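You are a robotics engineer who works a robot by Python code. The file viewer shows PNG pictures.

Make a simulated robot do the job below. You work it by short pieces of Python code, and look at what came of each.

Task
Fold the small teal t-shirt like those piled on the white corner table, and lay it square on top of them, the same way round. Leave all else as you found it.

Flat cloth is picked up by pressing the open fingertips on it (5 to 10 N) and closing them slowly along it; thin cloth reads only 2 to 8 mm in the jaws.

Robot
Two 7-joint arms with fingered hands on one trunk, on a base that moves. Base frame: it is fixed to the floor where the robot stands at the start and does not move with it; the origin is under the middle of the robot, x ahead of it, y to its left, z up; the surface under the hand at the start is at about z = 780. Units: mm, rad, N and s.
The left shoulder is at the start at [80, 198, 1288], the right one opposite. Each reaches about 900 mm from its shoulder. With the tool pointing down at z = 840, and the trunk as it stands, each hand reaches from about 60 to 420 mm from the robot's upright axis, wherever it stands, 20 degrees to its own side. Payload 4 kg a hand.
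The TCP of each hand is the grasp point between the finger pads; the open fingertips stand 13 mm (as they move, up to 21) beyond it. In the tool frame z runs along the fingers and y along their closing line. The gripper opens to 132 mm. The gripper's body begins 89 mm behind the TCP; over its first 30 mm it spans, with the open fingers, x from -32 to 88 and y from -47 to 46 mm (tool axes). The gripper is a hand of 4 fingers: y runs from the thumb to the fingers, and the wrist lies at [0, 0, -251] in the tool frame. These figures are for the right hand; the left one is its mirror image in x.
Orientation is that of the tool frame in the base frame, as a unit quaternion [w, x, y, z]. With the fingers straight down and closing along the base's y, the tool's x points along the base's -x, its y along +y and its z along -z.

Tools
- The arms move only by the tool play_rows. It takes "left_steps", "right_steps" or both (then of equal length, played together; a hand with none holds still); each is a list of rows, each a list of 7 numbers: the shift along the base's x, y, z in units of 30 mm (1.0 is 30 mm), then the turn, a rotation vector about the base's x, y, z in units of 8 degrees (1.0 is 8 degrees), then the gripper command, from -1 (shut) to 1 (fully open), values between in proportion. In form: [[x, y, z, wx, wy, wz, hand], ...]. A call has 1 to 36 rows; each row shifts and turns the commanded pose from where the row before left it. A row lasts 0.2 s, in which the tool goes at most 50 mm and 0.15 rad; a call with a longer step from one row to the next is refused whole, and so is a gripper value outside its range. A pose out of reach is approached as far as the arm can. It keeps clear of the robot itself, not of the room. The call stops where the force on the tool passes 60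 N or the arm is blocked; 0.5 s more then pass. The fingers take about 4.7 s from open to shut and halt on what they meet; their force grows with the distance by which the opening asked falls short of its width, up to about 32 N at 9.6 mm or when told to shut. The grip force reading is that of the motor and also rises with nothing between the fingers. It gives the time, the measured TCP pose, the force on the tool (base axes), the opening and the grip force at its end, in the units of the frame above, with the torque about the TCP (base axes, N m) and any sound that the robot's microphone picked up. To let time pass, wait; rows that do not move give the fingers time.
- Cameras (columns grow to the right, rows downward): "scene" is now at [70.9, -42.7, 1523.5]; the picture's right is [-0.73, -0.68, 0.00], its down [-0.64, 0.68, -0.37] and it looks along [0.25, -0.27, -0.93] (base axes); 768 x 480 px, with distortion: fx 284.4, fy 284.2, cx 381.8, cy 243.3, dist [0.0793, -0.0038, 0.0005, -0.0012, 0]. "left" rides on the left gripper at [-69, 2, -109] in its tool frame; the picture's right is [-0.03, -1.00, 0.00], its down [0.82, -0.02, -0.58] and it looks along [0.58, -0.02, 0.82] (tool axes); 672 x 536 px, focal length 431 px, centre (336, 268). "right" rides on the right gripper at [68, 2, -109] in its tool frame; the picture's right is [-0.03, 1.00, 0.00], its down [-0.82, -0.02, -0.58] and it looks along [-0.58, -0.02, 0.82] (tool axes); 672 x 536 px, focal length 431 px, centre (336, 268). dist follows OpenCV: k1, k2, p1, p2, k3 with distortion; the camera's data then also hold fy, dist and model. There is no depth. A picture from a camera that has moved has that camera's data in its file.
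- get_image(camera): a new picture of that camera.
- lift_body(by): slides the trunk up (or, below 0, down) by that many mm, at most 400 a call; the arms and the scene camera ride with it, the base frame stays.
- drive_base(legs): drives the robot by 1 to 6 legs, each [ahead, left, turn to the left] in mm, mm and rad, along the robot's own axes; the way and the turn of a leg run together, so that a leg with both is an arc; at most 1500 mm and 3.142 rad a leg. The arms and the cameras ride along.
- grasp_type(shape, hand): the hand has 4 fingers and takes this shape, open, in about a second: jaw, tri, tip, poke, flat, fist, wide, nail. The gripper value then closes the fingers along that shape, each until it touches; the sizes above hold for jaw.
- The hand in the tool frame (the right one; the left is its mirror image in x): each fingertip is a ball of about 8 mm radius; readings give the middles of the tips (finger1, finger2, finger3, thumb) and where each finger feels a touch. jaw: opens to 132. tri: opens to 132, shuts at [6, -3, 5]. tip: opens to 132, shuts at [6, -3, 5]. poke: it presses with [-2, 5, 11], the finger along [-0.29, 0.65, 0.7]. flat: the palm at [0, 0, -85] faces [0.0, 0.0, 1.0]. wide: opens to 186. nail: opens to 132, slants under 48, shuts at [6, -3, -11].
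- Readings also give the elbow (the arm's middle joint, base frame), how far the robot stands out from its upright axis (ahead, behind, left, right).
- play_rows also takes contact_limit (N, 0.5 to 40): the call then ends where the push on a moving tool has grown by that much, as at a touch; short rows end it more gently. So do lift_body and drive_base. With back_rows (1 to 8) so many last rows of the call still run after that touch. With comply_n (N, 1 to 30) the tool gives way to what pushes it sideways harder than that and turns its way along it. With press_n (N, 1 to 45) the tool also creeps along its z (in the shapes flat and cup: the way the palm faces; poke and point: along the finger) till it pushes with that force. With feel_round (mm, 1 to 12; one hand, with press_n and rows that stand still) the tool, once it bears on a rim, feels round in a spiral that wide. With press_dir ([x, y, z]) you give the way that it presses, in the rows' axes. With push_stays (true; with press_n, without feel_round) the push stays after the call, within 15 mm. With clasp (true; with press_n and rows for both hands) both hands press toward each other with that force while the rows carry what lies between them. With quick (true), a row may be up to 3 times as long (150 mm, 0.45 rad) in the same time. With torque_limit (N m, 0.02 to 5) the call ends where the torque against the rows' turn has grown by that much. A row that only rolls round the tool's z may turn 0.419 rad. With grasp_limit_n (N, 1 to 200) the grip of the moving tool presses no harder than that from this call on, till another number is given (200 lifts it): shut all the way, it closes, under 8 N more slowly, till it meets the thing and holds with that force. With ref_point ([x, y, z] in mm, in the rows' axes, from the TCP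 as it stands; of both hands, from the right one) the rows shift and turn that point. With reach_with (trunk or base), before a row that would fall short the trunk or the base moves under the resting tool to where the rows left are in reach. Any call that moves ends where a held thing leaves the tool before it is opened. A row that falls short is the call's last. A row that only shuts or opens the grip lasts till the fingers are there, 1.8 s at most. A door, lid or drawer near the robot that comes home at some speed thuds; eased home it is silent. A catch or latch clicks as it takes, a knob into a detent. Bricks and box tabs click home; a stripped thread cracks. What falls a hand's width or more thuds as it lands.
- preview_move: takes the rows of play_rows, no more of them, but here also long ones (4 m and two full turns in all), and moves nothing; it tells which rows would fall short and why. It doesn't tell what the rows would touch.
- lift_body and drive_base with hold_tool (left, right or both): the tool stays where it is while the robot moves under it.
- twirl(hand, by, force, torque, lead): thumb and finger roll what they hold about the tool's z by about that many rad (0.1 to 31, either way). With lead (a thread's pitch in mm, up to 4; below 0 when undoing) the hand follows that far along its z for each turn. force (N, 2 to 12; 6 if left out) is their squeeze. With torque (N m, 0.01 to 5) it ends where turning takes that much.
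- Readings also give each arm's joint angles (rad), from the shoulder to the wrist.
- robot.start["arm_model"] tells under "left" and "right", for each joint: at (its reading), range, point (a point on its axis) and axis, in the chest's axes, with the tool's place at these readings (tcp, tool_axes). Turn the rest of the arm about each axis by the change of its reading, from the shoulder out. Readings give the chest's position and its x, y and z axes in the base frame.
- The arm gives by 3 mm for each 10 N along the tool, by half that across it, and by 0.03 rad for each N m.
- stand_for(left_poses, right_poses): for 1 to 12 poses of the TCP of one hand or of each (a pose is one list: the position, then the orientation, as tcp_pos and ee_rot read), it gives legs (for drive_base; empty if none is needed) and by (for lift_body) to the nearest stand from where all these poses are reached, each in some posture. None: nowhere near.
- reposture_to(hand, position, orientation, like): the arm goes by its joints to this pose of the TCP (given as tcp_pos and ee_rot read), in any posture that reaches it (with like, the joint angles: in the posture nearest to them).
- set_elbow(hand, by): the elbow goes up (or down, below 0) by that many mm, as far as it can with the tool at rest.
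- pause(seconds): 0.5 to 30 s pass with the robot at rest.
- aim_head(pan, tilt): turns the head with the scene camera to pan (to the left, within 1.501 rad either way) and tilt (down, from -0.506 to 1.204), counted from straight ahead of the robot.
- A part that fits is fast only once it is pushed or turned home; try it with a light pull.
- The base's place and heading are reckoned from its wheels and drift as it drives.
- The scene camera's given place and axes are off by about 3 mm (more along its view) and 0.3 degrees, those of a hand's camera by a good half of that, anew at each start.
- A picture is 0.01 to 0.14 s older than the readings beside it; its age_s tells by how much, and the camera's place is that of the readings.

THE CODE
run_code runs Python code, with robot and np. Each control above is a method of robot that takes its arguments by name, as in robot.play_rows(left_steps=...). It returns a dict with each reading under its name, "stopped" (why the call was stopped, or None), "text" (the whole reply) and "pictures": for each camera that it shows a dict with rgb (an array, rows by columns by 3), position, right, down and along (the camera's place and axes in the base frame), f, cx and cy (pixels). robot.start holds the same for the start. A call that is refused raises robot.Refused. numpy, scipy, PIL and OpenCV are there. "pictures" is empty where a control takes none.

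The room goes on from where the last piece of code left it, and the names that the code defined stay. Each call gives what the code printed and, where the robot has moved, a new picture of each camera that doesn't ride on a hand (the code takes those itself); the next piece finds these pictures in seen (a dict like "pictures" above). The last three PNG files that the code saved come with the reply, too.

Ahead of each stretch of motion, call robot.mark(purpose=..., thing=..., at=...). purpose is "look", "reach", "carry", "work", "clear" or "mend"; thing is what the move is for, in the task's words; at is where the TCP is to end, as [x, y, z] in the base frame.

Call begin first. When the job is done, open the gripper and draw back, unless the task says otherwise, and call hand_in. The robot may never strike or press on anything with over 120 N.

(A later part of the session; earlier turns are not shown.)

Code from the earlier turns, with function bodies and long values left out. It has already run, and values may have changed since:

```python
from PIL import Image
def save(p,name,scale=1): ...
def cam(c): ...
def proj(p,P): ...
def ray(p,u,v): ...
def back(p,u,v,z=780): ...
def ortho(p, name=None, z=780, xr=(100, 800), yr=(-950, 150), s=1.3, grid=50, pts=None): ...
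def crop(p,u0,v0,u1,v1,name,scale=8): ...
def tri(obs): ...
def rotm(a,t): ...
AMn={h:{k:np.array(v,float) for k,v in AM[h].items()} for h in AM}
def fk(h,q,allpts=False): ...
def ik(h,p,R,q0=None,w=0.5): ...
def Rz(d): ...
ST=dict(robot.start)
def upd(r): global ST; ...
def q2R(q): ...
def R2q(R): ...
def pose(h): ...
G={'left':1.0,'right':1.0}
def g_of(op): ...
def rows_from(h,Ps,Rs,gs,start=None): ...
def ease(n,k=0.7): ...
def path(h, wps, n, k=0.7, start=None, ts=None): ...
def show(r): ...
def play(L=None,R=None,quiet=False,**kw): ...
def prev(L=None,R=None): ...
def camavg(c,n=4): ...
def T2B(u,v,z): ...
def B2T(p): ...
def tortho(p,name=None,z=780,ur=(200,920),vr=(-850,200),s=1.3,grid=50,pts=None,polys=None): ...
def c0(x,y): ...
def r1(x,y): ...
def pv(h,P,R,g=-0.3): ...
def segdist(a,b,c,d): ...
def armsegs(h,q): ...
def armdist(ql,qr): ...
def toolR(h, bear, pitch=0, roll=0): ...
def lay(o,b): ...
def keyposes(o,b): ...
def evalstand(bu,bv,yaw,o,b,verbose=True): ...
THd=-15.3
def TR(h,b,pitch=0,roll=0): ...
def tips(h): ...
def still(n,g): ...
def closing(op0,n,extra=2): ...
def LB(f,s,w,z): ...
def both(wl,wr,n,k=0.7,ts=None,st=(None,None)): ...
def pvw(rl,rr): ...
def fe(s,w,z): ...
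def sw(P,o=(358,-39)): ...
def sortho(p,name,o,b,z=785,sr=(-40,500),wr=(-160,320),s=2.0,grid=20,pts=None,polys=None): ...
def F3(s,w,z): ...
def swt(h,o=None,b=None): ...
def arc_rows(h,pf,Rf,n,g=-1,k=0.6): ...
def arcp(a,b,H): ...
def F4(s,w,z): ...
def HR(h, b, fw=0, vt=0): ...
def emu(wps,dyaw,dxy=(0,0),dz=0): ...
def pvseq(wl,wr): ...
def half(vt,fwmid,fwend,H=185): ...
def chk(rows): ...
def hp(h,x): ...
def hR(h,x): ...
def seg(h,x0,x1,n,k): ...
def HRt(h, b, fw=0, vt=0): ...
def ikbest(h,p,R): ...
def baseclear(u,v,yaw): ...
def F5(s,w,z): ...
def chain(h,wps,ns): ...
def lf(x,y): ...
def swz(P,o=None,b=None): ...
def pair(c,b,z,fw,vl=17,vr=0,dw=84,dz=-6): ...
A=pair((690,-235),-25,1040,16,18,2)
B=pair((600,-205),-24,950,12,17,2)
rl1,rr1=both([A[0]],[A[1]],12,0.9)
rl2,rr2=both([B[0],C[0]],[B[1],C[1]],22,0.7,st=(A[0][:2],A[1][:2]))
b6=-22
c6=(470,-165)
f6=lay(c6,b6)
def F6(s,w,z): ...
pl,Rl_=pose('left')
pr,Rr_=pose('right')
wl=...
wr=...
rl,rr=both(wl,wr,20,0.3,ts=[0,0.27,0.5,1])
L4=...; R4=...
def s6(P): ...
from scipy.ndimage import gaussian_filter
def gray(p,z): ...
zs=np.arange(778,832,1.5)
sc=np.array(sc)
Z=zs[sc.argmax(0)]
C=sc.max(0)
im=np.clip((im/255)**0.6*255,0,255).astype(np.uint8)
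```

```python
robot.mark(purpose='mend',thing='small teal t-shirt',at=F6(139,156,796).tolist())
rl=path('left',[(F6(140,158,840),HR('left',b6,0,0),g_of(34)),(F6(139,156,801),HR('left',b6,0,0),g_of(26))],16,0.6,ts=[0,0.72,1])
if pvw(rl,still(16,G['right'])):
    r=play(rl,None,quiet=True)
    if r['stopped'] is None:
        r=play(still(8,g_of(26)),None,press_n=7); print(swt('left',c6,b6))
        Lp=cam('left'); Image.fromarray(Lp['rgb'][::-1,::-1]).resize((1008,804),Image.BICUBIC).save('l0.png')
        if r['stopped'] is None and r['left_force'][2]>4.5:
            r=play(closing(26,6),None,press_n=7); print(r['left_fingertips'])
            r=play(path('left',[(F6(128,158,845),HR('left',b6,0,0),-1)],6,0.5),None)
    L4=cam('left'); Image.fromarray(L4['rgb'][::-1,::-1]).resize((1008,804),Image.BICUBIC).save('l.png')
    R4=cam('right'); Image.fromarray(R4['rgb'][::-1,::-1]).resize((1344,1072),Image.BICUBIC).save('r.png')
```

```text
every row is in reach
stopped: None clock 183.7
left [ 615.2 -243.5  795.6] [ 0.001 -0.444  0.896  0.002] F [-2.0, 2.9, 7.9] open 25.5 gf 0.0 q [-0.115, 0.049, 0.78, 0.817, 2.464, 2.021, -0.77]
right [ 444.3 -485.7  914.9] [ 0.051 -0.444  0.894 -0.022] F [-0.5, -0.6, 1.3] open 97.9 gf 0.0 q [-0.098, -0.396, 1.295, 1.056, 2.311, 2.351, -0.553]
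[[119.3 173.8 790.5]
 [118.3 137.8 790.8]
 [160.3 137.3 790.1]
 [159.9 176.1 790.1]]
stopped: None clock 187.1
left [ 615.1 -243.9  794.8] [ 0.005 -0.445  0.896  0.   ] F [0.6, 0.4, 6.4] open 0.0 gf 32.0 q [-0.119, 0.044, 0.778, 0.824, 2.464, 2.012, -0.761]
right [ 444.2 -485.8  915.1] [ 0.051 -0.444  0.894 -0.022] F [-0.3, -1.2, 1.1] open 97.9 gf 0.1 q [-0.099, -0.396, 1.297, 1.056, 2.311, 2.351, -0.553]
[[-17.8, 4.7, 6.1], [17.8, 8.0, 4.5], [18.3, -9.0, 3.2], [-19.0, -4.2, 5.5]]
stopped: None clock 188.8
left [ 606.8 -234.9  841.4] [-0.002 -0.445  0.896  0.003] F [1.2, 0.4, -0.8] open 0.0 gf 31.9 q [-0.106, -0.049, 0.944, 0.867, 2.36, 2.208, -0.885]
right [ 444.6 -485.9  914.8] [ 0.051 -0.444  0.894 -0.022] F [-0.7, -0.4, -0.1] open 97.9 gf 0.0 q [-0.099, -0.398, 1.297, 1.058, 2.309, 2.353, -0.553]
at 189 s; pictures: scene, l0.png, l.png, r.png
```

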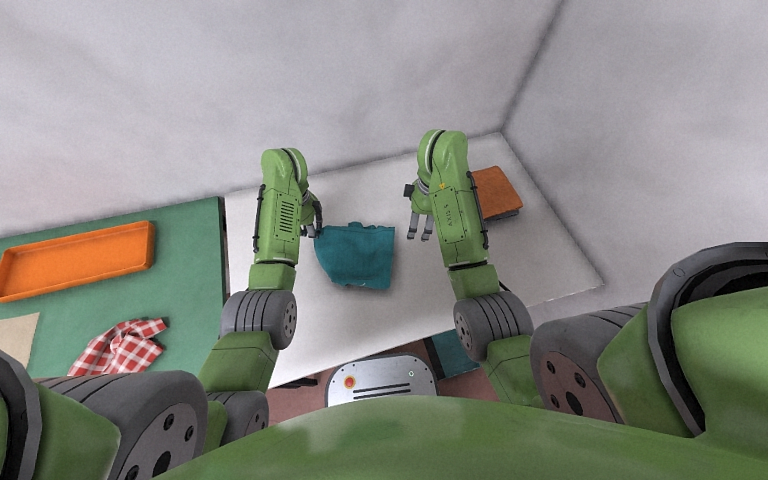

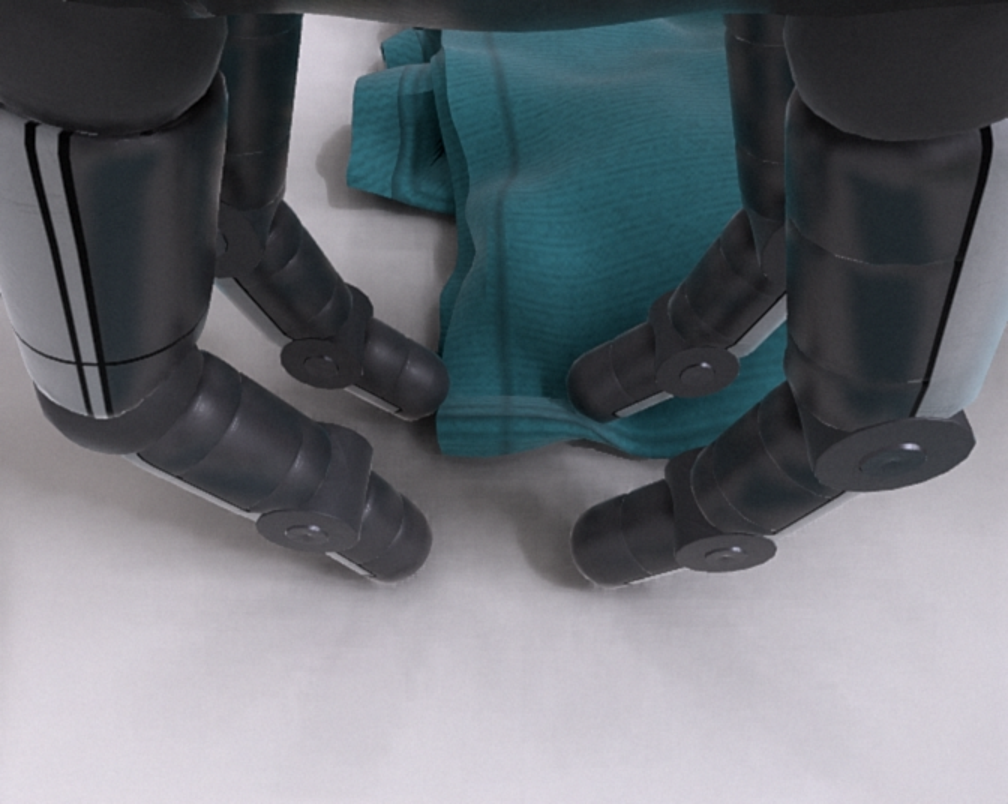

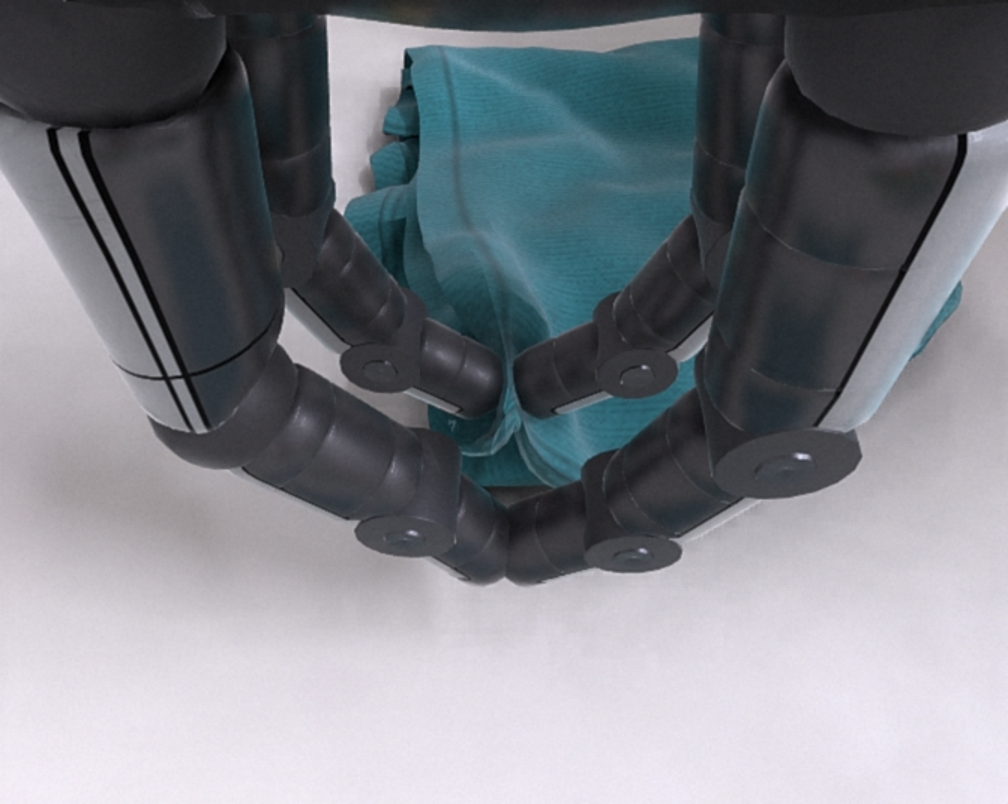

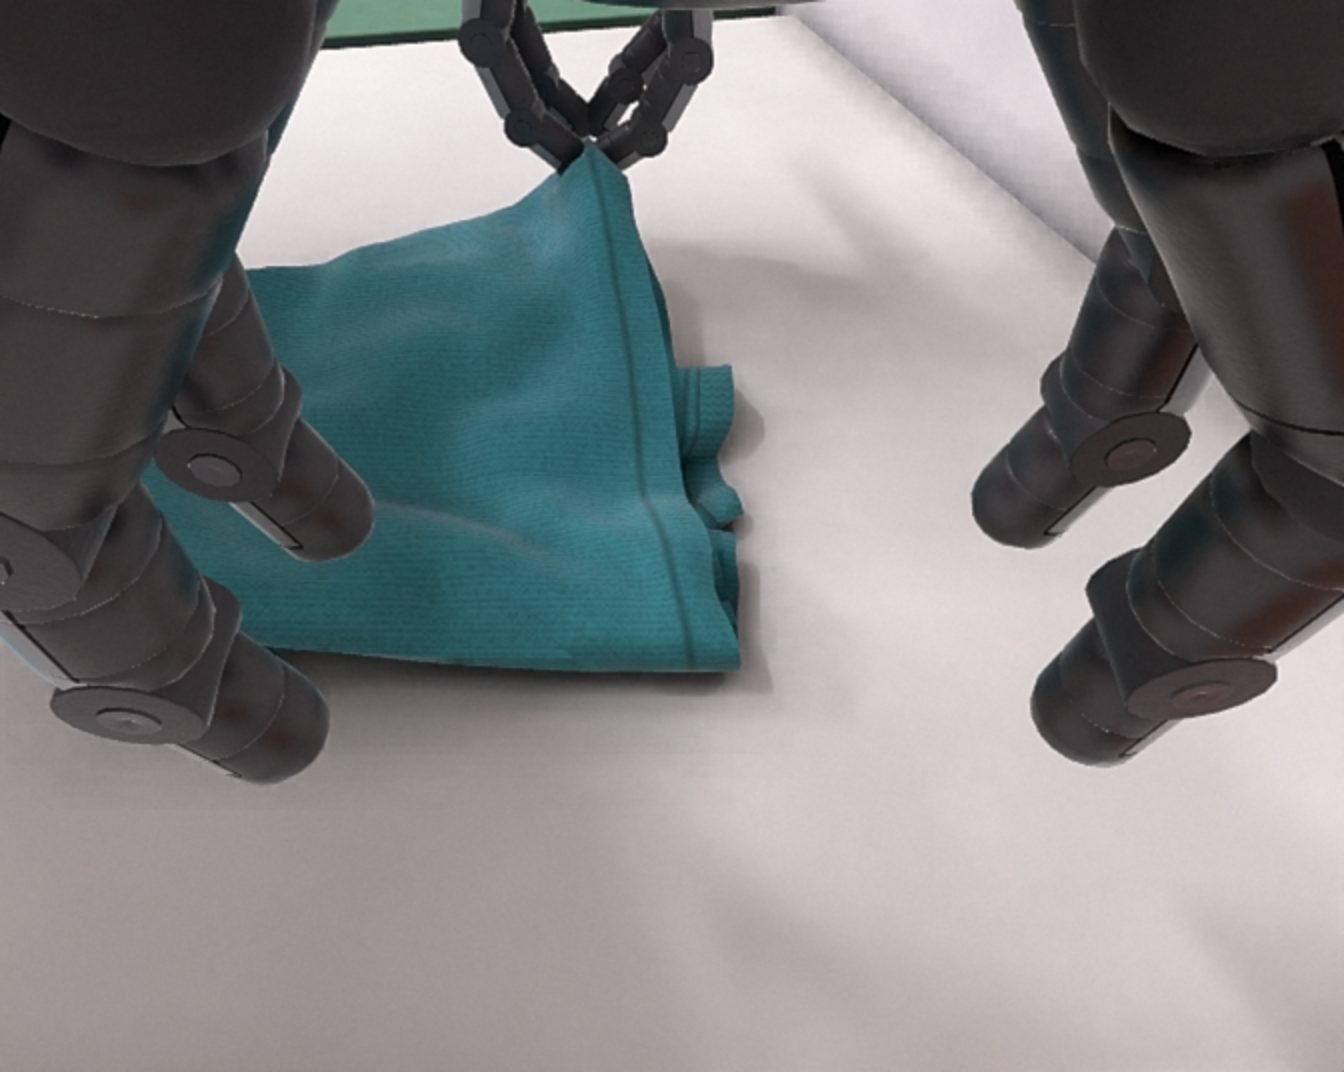

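```python
robot.mark(purpose='mend',thing='small teal t-shirt',at=F6(-110,130,900).tolist())
r=upd(robot.lift_body(by=85)); show(r); print(r['chest position'])
wl=[(F6(30,150,965),HR('left',b6+15,0,0),-1),(F6(-105,125,905),HR('left',b6+35,-8,0),-1)]
rl=path('left',wl,18,0.7)
rr=path('right',[(F6(130,-150,935),HR('right',b6,3,4),G['right'])],18,0.7)
if r['stopped'] is None and pvw(rl,rr):
    r=play(rl,rr)
    L4=cam('left'); Image.fromarray(L4['rgb'][::-1,::-1]).resize((1008,804),Image.BICUBIC).save('l.png')
    R4=camavg('right',3); Image.fromarray(R4['rgb'][::-1,::-1]).resize((1344,1072),Image.BICUBIC).save('r.png')
    S=camavg('scene',10); sortho(S,'o0.png',c6,b6,z=792,sr=(-200,260),wr=(-180,240),s=2.4)
```

```text
stopped: None clock 190.9
left [ 607.  -234.8  926.1] [-0.002 -0.445  0.896  0.003] F [0.8, 0.9, -1.2] open 0.0 gf 32.2 q [-0.106, -0.052, 0.962, 0.852, 2.361, 2.204, -0.883]
right [ 444.2 -486.1  999. ] [ 0.051 -0.444  0.894 -0.022] F [-0.2, 0.6, -1.2] open 97.9 gf 0.0 q [-0.098, -0.401, 1.302, 1.056, 2.311, 2.351, -0.555]
[66.0, -146.1, 1398.8]
every row is in reach
stopped: None clock 194.9
left [ 401.4 -120.   905.6] [-0.049 -0.691  0.719  0.051] F [0.6, 0.3, -0.4] open 0.0 gf 32.3 q [-0.07, -0.857, 1.052, 1.569, 2.283, 2.423, -0.438]
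right [ 422.  -480.6  935.6] [ 0.042 -0.444  0.895 -0.009] F [0.3, 0.3, 0.3] open 97.9 gf 0.0 q [-0.087, -0.431, 1.145, 1.117, 2.421, 2.19, -0.463]
at 195 s; pictures: scene, l.png, r.png, o0.png
```

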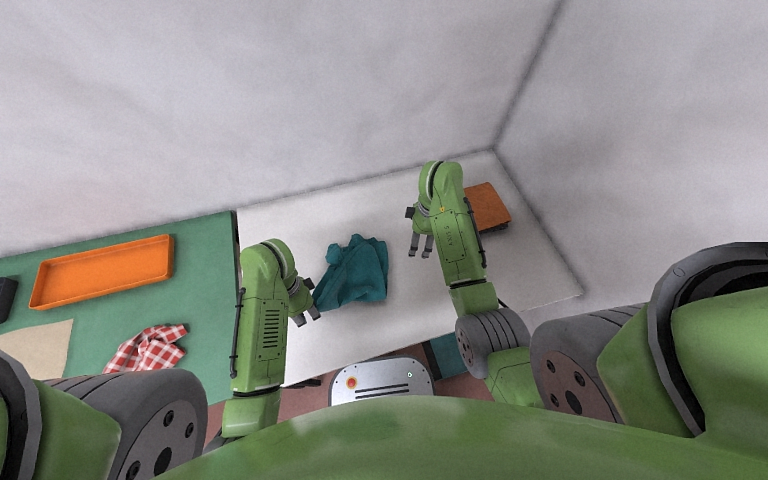

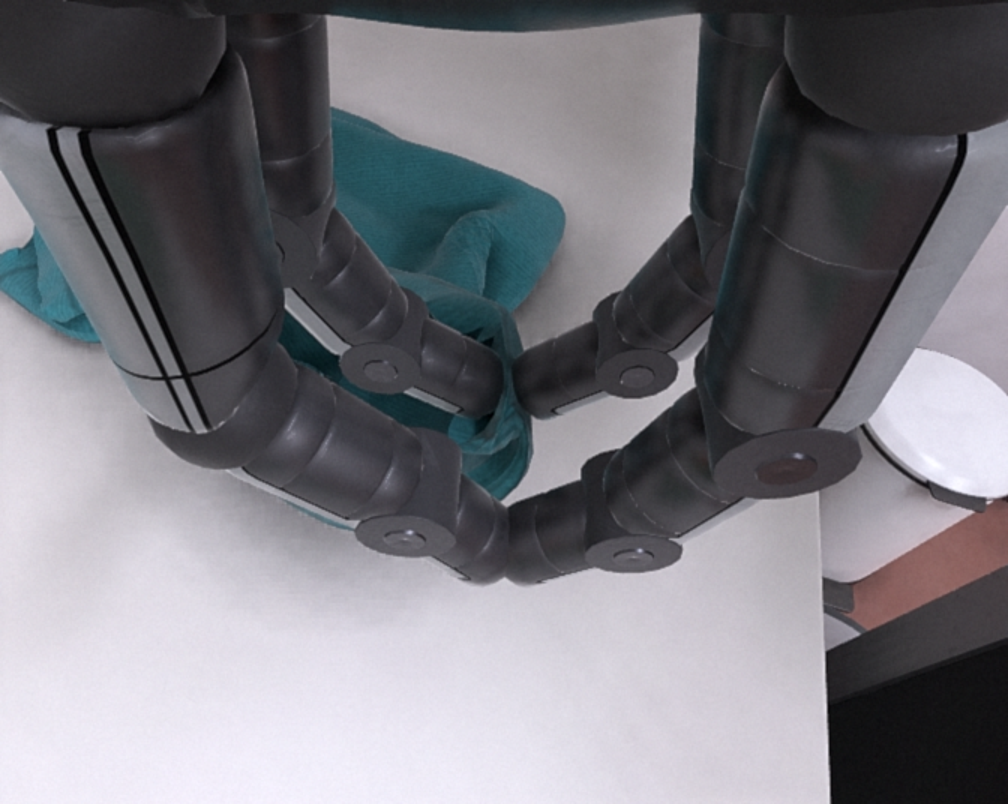

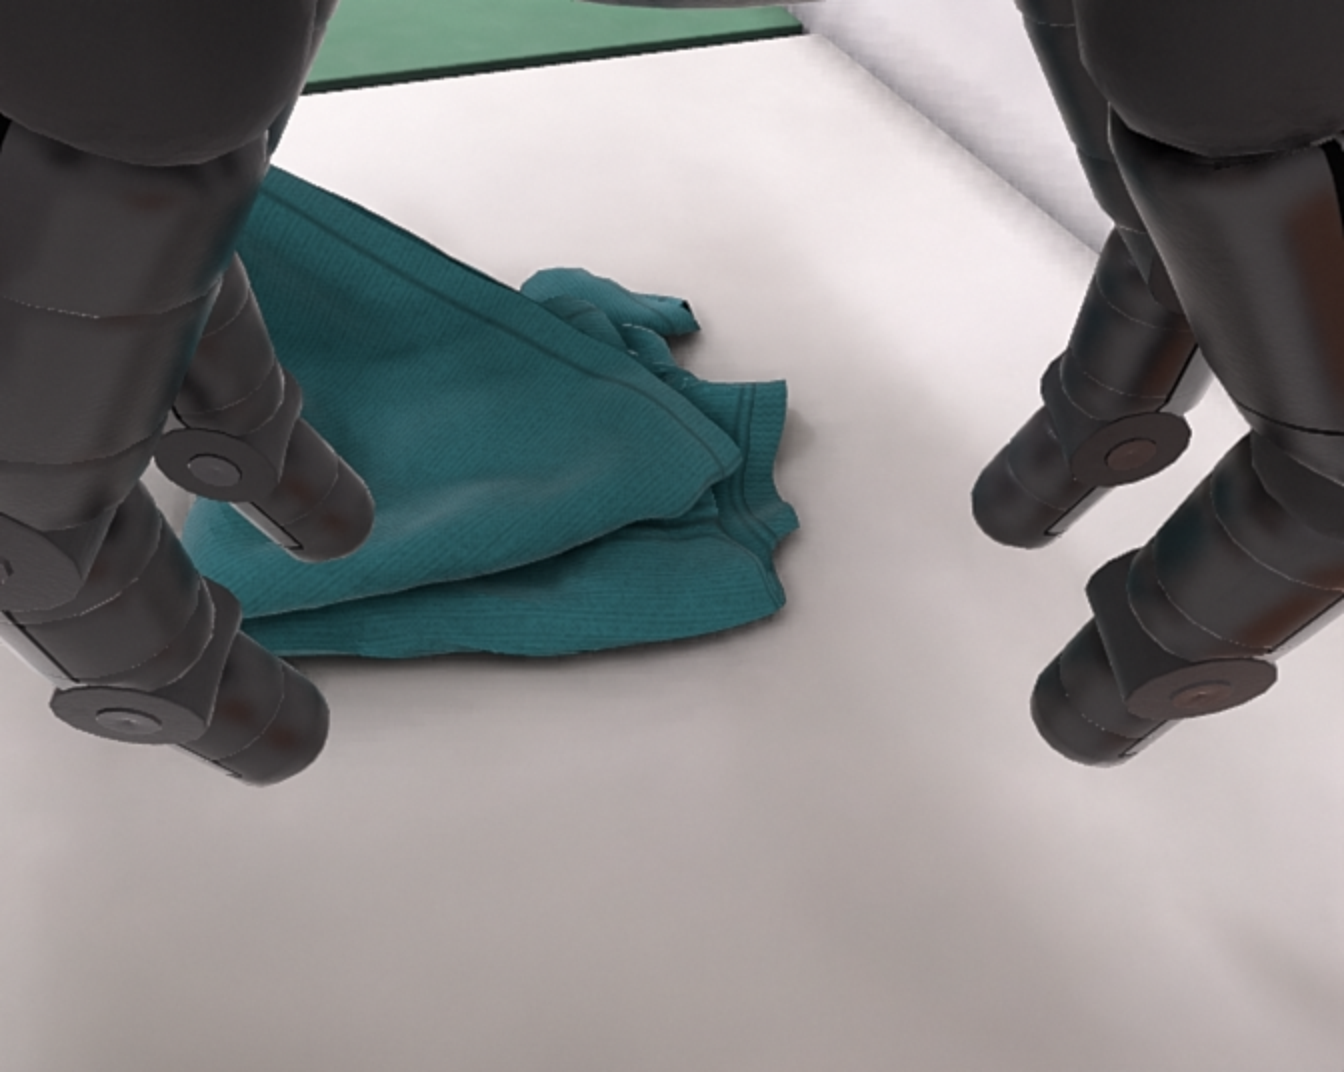

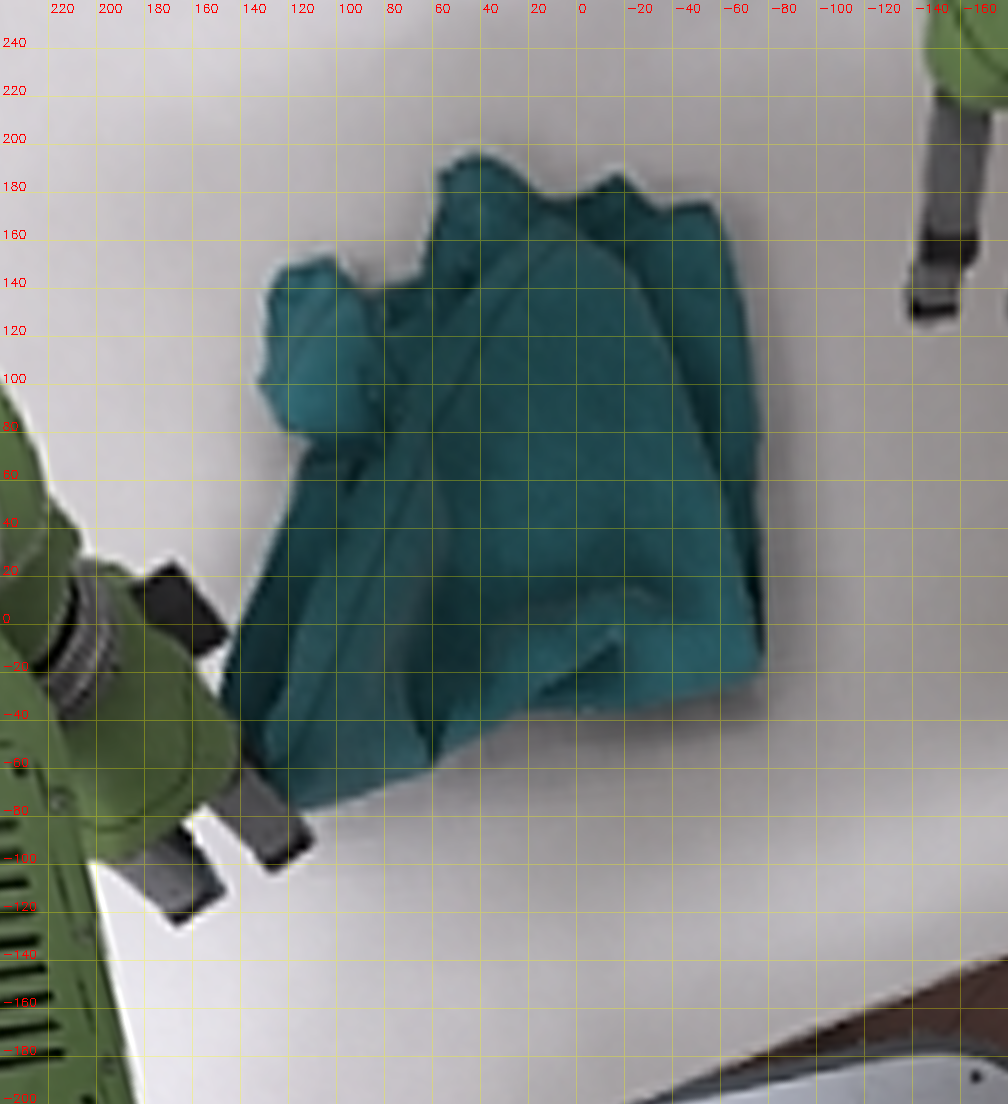

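```python
import inspect
p=camavg('scene')
save(p['rgb'],'sc.png') if False else None
print(p.keys())
```

```text
dict_keys(['position', 'right', 'down', 'along', 'f', 'cx', 'cy', 'fy', 'dist', 'model', 'age_s', 'rgb'])
at 195 s; pictures: none, as the robot has not moved
```

```python
p=camavg('scene',6)
save(p,'sc.png',2)
tortho(p,'to.png',z=785,ur=(250,900),vr=(-820,220),s=1.3)
pr=camavg('right',3); pl=camavg('left',3)
import PIL.Image as I
I.fromarray(np.hstack([pl['rgb'],pr['rgb']]).astype(np.uint8)).save('hands.png')
print(swt('left',c6,b6) if False else '', pose('left'),pose('right'))
import os; print(os.getcwd())
```

```text
(array([ 401.4, -120. ,  905.6]), array([[-3.97020744e-02, -9.89210001e-01, -1.41022408e-01],
       [-9.99211562e-01,  3.93018518e-02,  5.62312646e-03],
       [-2.00111262e-05,  1.41134471e-01, -9.89990435e-01]])) (array([ 422. , -480.6,  935.6]), array([[-0.60220239, -0.79399924,  0.0831715 ],
       [-0.79551123,  0.60556837,  0.02118587],
       [-0.0671876 , -0.05340568, -0.99631002]]))
/workdir/runs/start0
at 195 s; pictures: sc.png, to.png, hands.png
```

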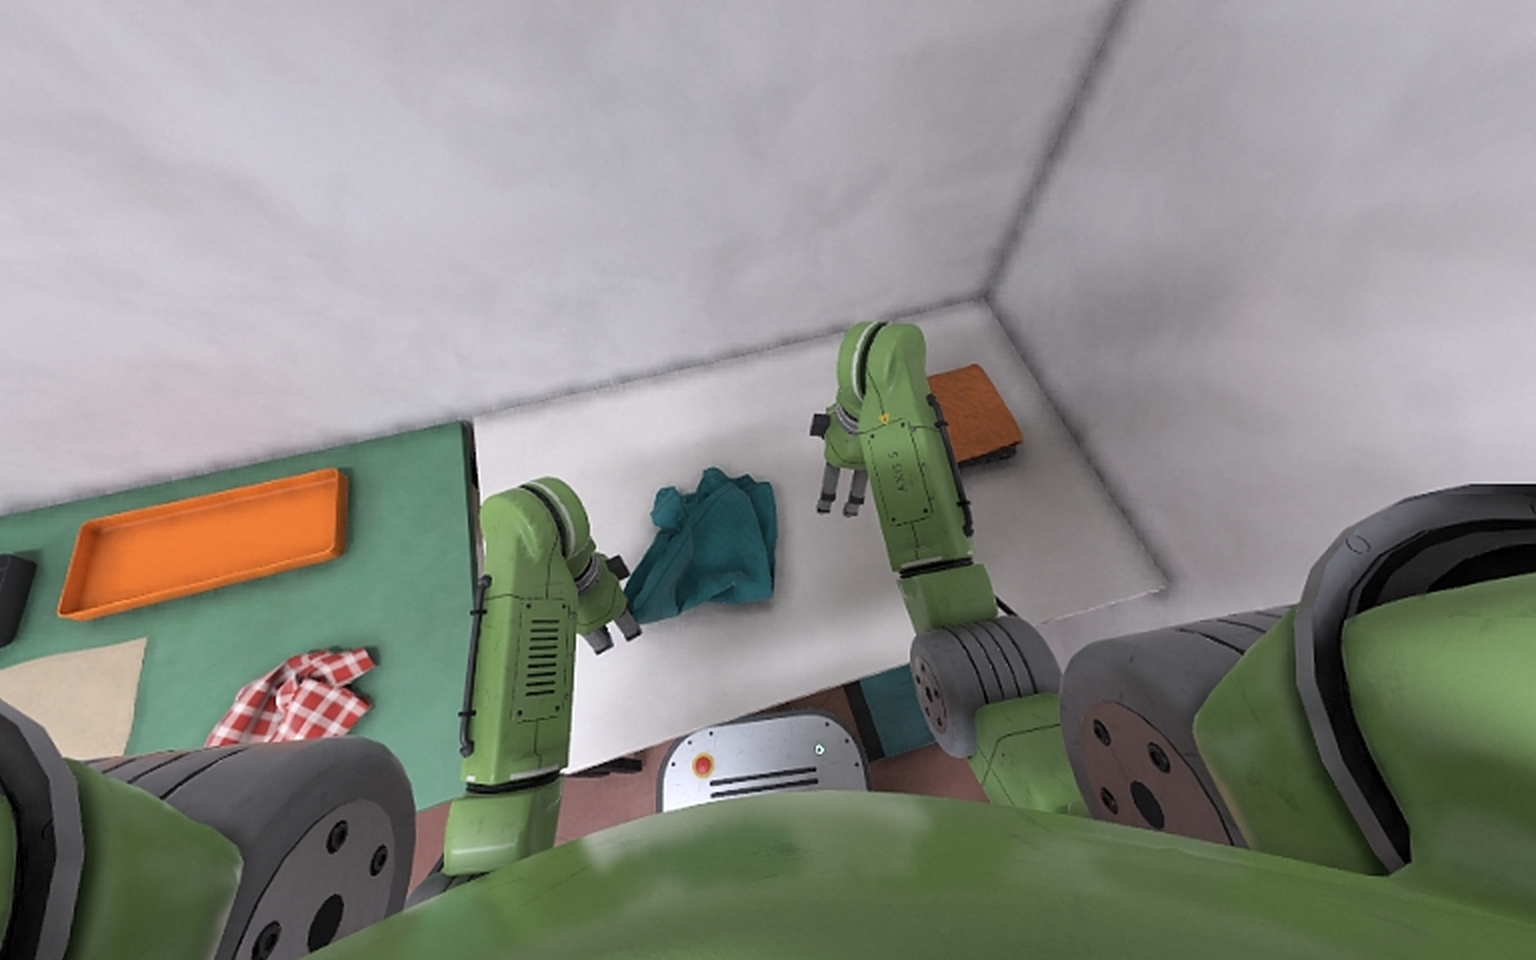

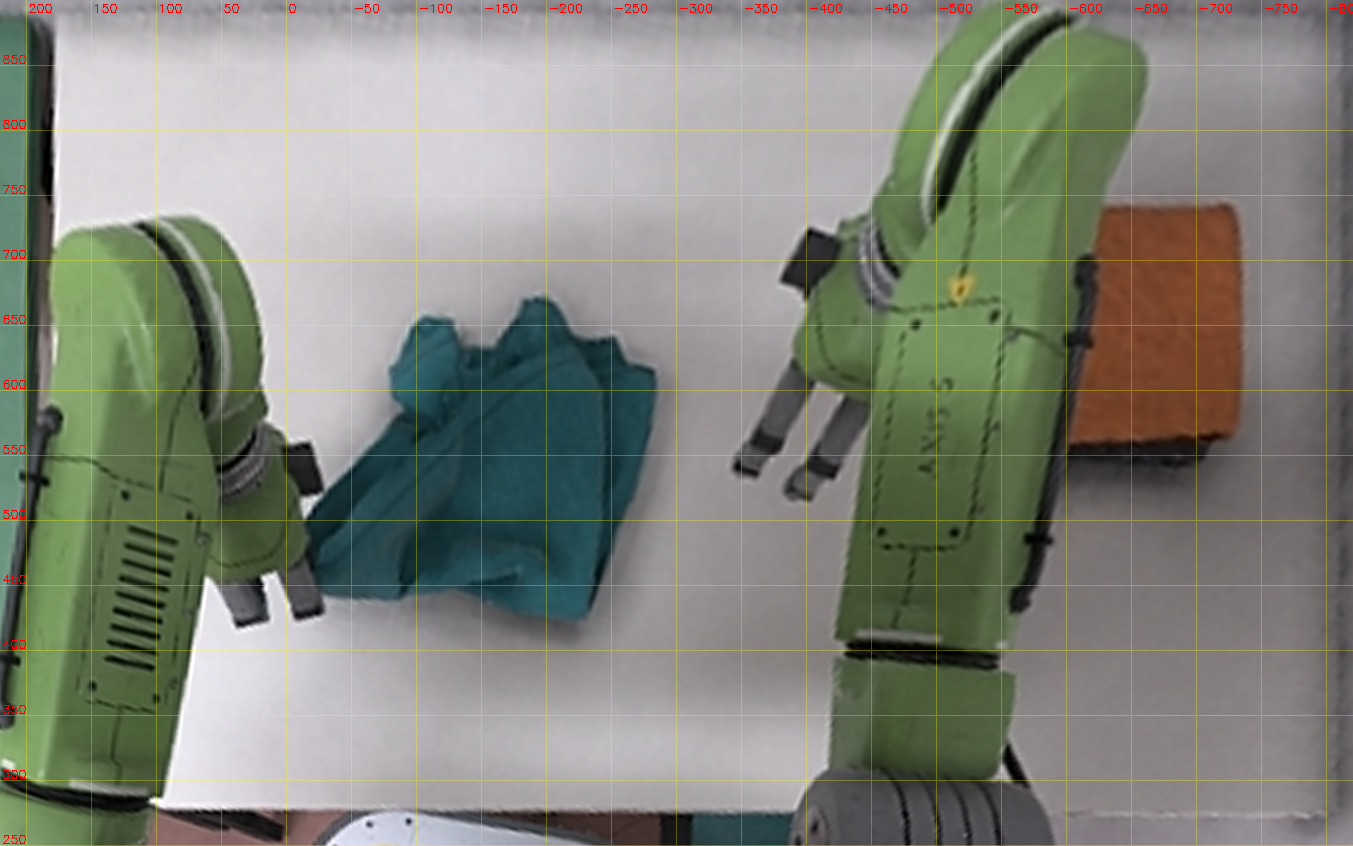

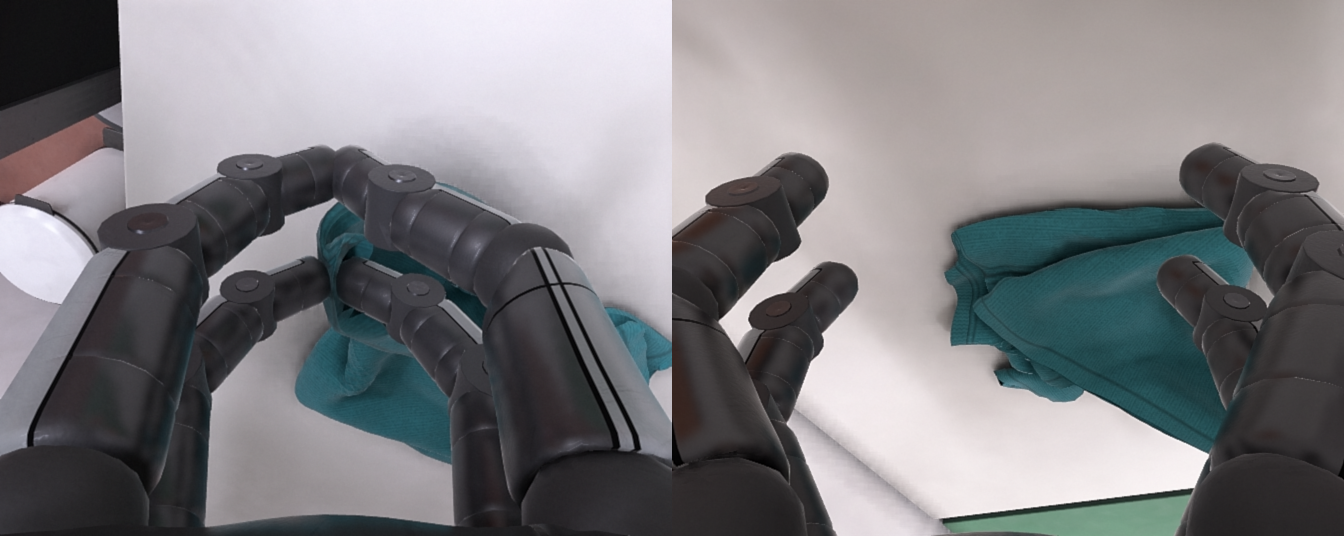

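```python
p=camavg('scene',10)
sortho(p,'so.png',c6,b6,z=792,sr=(-140,240),wr=(-120,220),s=3.0)
pr=camavg('right',6)
crop(pr,250,180,620,470,'rc.png',4)
pl=camavg('left',6)
crop(pl,260,160,672,480,'lc.png',3)
print(c6,b6)
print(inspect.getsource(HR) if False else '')
```

```text
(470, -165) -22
at 195 s; pictures: so.png, rc.png, lc.png
```

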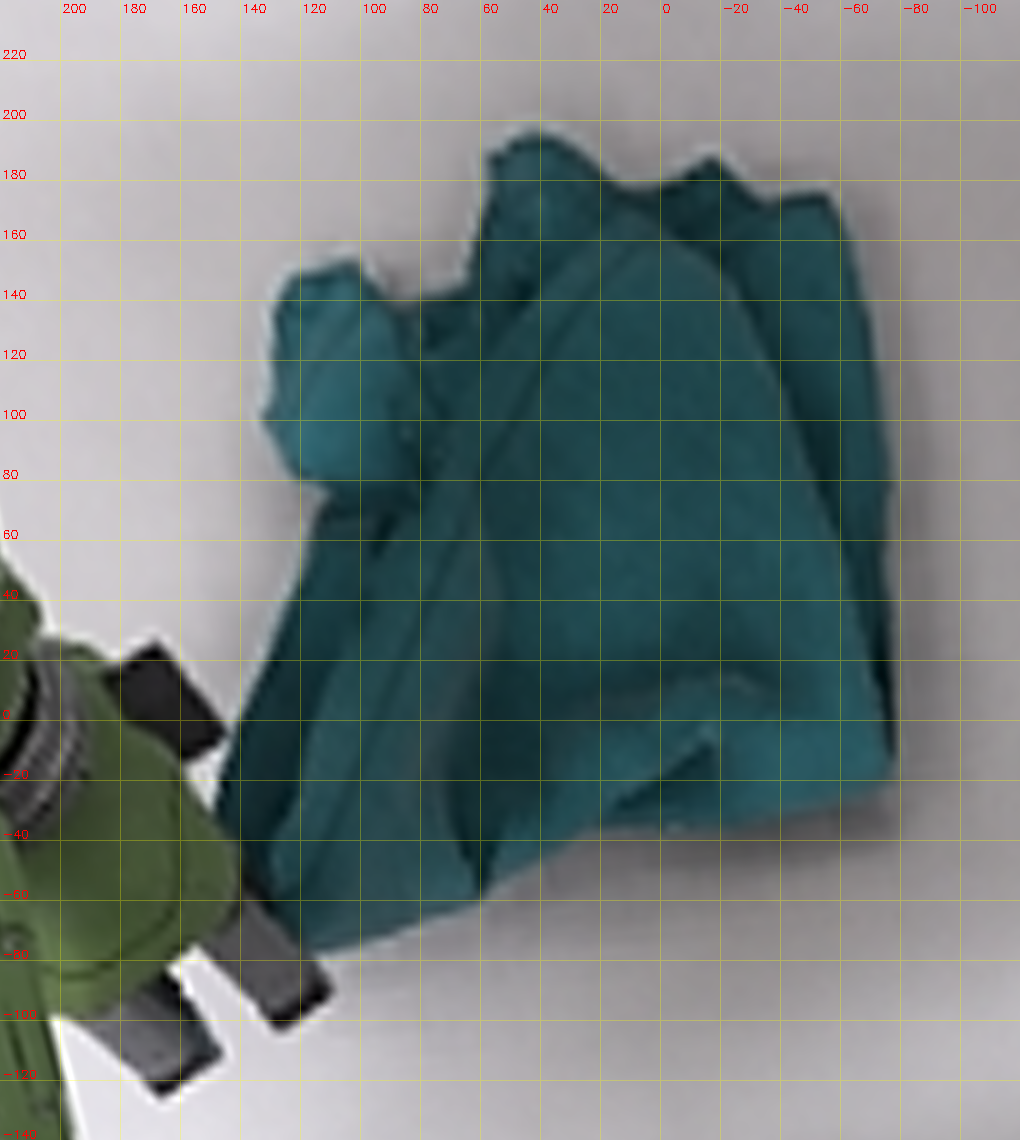

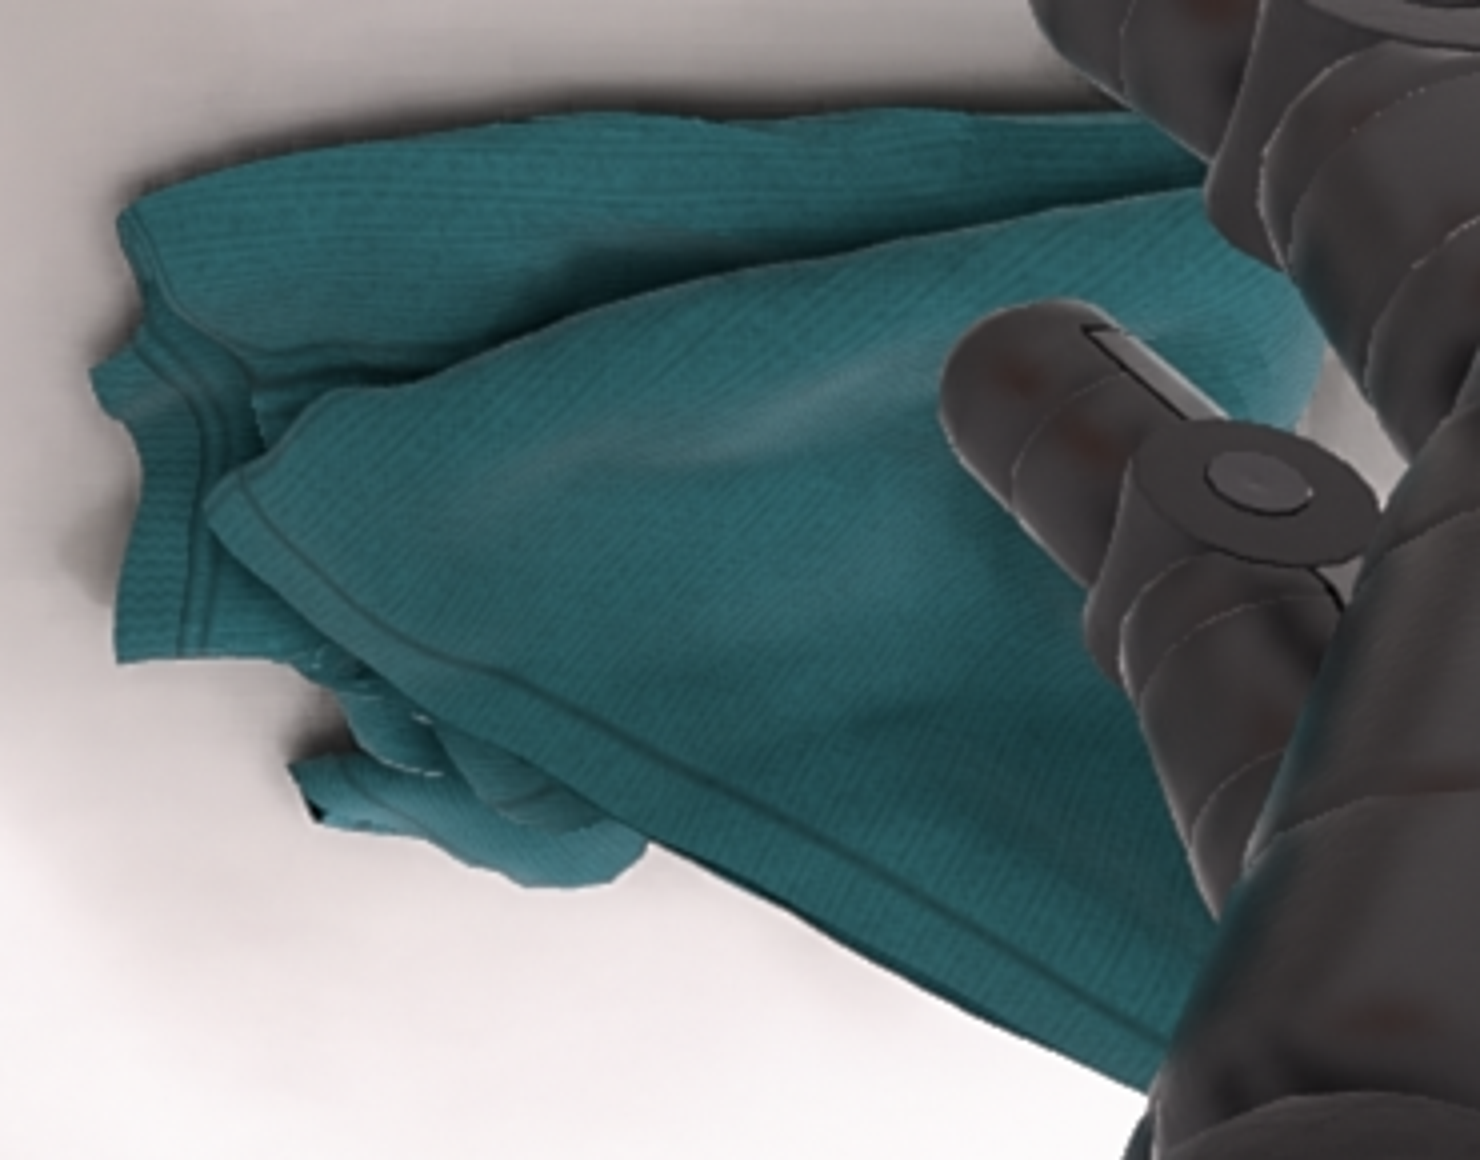

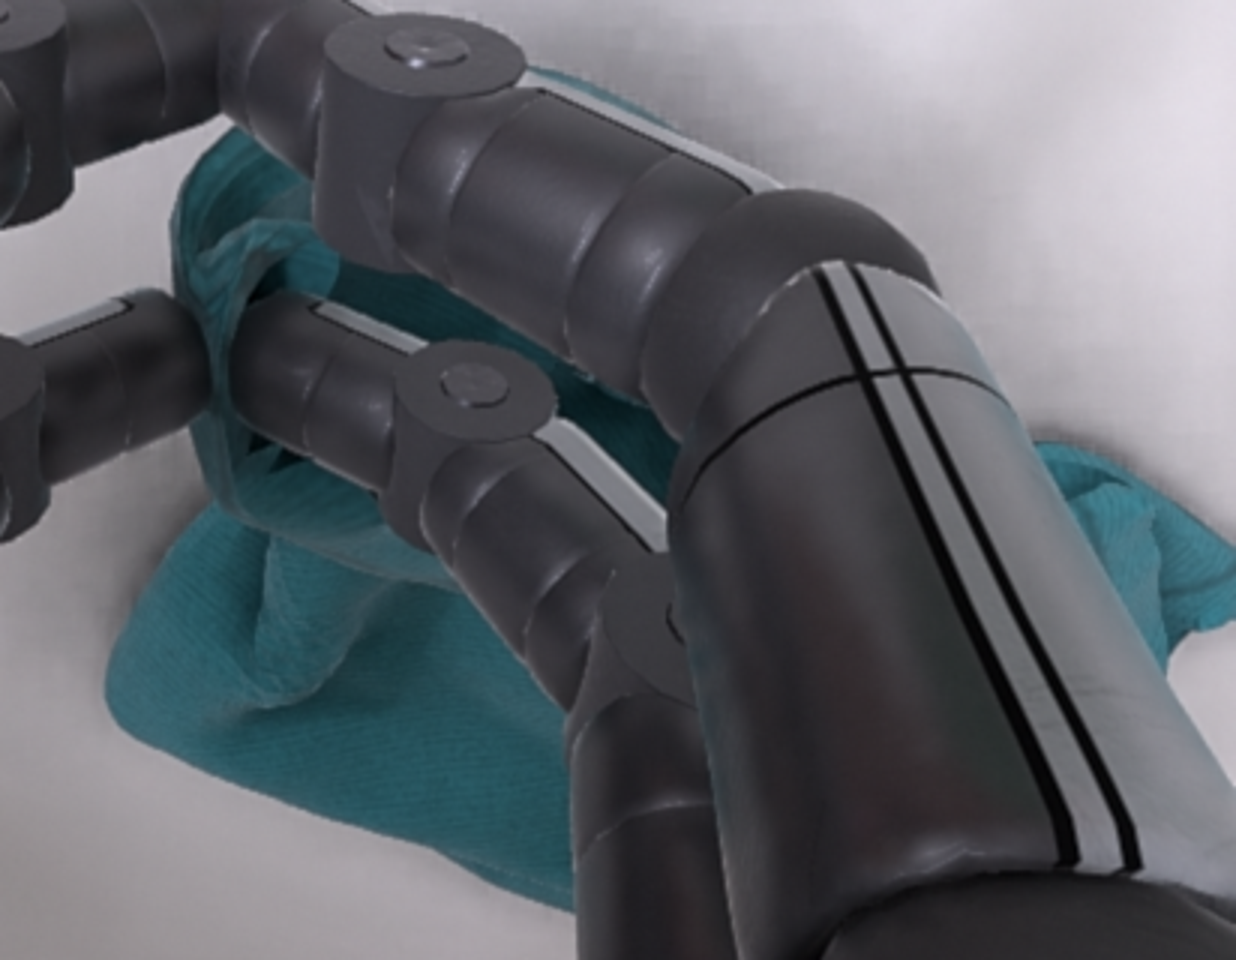

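```python
for h in ('left','right'): print(h, np.round(AMn[h]['range'],2).tolist(), np.round(AMn[h]['point'][0]))
def toch(P,R,st):
    u,v,yaw,cz=st; c=T2B(u,v,cz); M=Rz(yaw+THd)
    return M.T@(np.array(P)-c), M.T@R
st0=(99,-123,-10.1,1398.8)
for h in ('left','right'):
    p_,R_=toch(*pose(h),st0); q=np.array(ST[h+'_joint angles']); print(np.round(p_),np.round(fk(h,q)[0]))
best=[]
for yaw in (-20,-30,-40,-50,-60,-70,-90):
    for u in range(60,260,10):
        vs=[v for v in range(-260,0,5) if baseclear(u,v,yaw).min()>=15]
        if vs: best.append((yaw,u,min(vs)))
for yaw in (-20,-30,-40,-50,-60,-70,-90):
    out=[]
    for y,u,v in best:
        if y!=yaw: continue
        M=Rz(yaw)[:2,:2]; SL=np.array([u,v])+M@AMn['left']['point'][0][:2]; SR=np.array([u,v])+M@AMn['right']['point'][0][:2]
        out.append((u,v,int(np.linalg.norm(SL-[690,-710])),int(np.linalg.norm(SR-[576,-710]))))
    print(yaw,out[-6:])
```

```text
left [[-1.87, 1.87], [-1.15, 2.16], [-0.45, 1.66], [0.03, 2.57], [-2.86, 2.86], [-2.86, 2.86], [-3.0, 3.0]] [ 78. 199. 100.]
right [[-1.87, 1.87], [-1.15, 2.16], [-0.45, 1.66], [0.03, 2.57], [-2.86, 2.86], [-2.86, 2.86], [-3.0, 3.0]] [  78. -196.  100.]
[ 295.  168. -493.] [ 293.  167. -493.]
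[ 468. -149. -463.] [ 466. -151. -462.]
-20 [(200, -125, 822, 526), (210, -125, 818, 519), (220, -125, 814, 512), (230, -125, 810, 505), (240, -125, 806, 498), (250, -125, 802, 492)]
-30 [(180, -115, 805, 575), (190, -115, 800, 568), (200, -115, 796, 560), (210, -115, 792, 553), (220, -115, 788, 546), (230, -115, 785, 539)]
-40 [(150, -110, 785, 634), (160, -110, 781, 626), (170, -110, 777, 618), (180, -110, 772, 611), (190, -110, 768, 603), (200, -110, 764, 596)]
-50 [(130, -115, 753, 682), (140, -115, 748, 674), (150, -115, 744, 666), (160, -110, 744, 661), (170, -110, 739, 654), (180, -110, 735, 646)]
-60 [(100, -150, 702, 723), (110, -140, 705, 721), (120, -135, 705, 715), (130, -130, 704, 710), (140, -125, 703, 705), (150, -125, 699, 697)]
-70 [(80, -165, 669, 768), (90, -160, 667, 762), (100, -160, 662, 754), (110, -155, 660, 748), (120, -150, 659, 743), (130, -145, 658, 738)]
-90 [(60, -150, 646, 859), (70, -150, 640, 851), (80, -150, 633, 843), (90, -150, 627, 835), (100, -150, 620, 827), (110, -150, 614, 819)]
at 195 s; pictures: none, as the robot has not moved
```

```python
def mkF(o,b):
    e=np.radians(b)
    return lambda s,w,z: T2B(o[0]+s*np.cos(e)-w*np.sin(e),o[1]+s*np.sin(e)+w*np.cos(e),z)
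def feas(st,PL,RL,PR,RR):
    out=[];qs=[]
    for h,P,R in (('left',PL,RL),('right',PR,RR)):
        q,e=ikbest(h,*toch(P,R,st)); qs.append(q); out.append(e)
    return out,qs,armdist(*qs)
for (o,b,st) in [((420,-20),-35,(0,-123,-10,1399)),((420,-20),-35,(0,-123,5,1399)),((410,-20),-28,(10,-125,15,1399))]:
    F=mkF(o,b); print('layout',o,b,st)
    K=[('hang',F(0,-230,1240),HR('left',b,10,0),F(325,-260,1295),TR('right',b,40,0)),
       ('touch',F(0,-166,1115),HR('left',b,0,0),F(325,-166,1200),TR('right',b,35,0)),
       ('fold',F(0,88,860),HR('left',b,0,0),F(325,88,950),TR('right',b,25,0)),
       ('fin',F(0,15,805),HR('left',b,0,0),F(325,-70,810),TR('right',b,15,0)),
       ('pinR',F(15,-155,797),TR('left',b,0,0),F(320,-245,797),TR('right',b,0,0)),
       ('finR',F(15,-20,805),TR('left',b,0,0),F(320,70,815),TR('right',b,20,0))]
    for k in K:
        e,qs,d=feas(st,*k[1:]); print(k[0],np.round(e),round(d),np.round(qs[0],2),np.round(qs[1],2))
```

```text
layout (420, -20) -35 (0, -123, -10, 1399)
hang [97.  0.] 150 [-0.87 -0.92  1.63  1.74  1.78  2.83 -0.91] [-0.18  0.14  1.2   1.34  1.47  2.8   0.63]
touch [45.  0.] 139 [-0.62 -0.92  1.63  1.45  1.87  2.83 -1.09] [-0.34  0.34  0.7   1.44  1.63  2.6   0.99]
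fold [ 0. 39.] 208 [ 0.16 -0.3   0.73  1.3   2.4   2.14 -1.33] [-0.57  1.23 -0.21  0.33  2.4   1.25  2.36]
fin [ 0. 10.] 250 [-0.03 -0.33  0.55  1.38  2.51  1.95 -1.04] [-0.36  1.01 -0.21  0.33  2.62  1.1   2.18]
pinR [0. 0.] 222 [-0.57 -0.26  0.36  1.51  2.5   1.96  1.06] [-0.03  0.5   0.15  0.74  2.64  1.66  1.53]
finR [ 0. 79.] 151 [-0.15 -0.25  0.4   1.47  2.48  1.99  0.63] [-0.53  1.05 -0.21  0.33  2.54  1.01  2.42]
layout (420, -20) -35 (0, -123, 5, 1399)
hang [89.  0.] 122 [-1.03 -0.57  1.63  1.37  1.8   2.83 -0.99] [ 0.14 -0.14  1.46  1.38  1.48  2.83  0.56]
touch [39.  0.] 124 [-0.82 -0.6   1.63  1.1   1.87  2.83 -1.15] [-0.05  0.11  0.9   1.54  1.5   2.75  0.82]
fold [0. 0.] 203 [-0.16 -0.11  0.68  1.11  2.43  2.09 -1.25] [-0.32  1.06 -0.09  0.46  2.33  1.45  2.26]
fin [0. 0.] 244 [-0.33 -0.14  0.53  1.18  2.52  1.92 -0.99] [-0.08  0.51  0.11  0.78  2.53  1.45  1.98]
pinR [0. 0.] 206 [-0.79 -0.09  0.36  1.32  2.51  1.94  1.03] [0.29 0.25 0.26 0.98 2.58 1.8  1.41]
finR [ 0. 38.] 153 [-0.43 -0.07  0.39  1.28  2.5   1.95  0.66] [-0.27  1.03 -0.21  0.33  2.51  1.06  2.43]
layout (410, -20) -28 (10, -125, 15, 1399)
hang [74.  0.] 85 [-1.16 -0.23  1.63  0.96  1.78  2.83 -0.92] [ 0.37 -0.17  1.46  1.44  1.6   2.83  0.47]
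touch [26.  0.] 98 [-0.97 -0.37  1.63  0.84  1.87  2.83 -1.05] [0.14 0.03 0.94 1.61 1.57 2.75 0.72]
fold [0. 0.] 186 [-0.33 -0.07  0.66  1.1   2.43  2.08 -1.13] [-0.19  0.7   0.15  0.8   2.28  1.68  2.03]
fin [0. 0.] 230 [-0.5  -0.08  0.51  1.14  2.53  1.9  -0.86] [0.07 0.37 0.18 0.92 2.53 1.51 1.84]
pinR [0. 0.] 176 [-0.93  0.03  0.33  1.2   2.53  1.9   1.14] [0.47 0.22 0.27 1.   2.57 1.82 1.28]
finR [ 0. 11.] 143 [-0.6   0.01  0.37  1.21  2.52  1.93  0.79] [-0.15  1.01 -0.21  0.33  2.52  1.07  2.36]
at 195 s; pictures: none, as the robot has not moved
```

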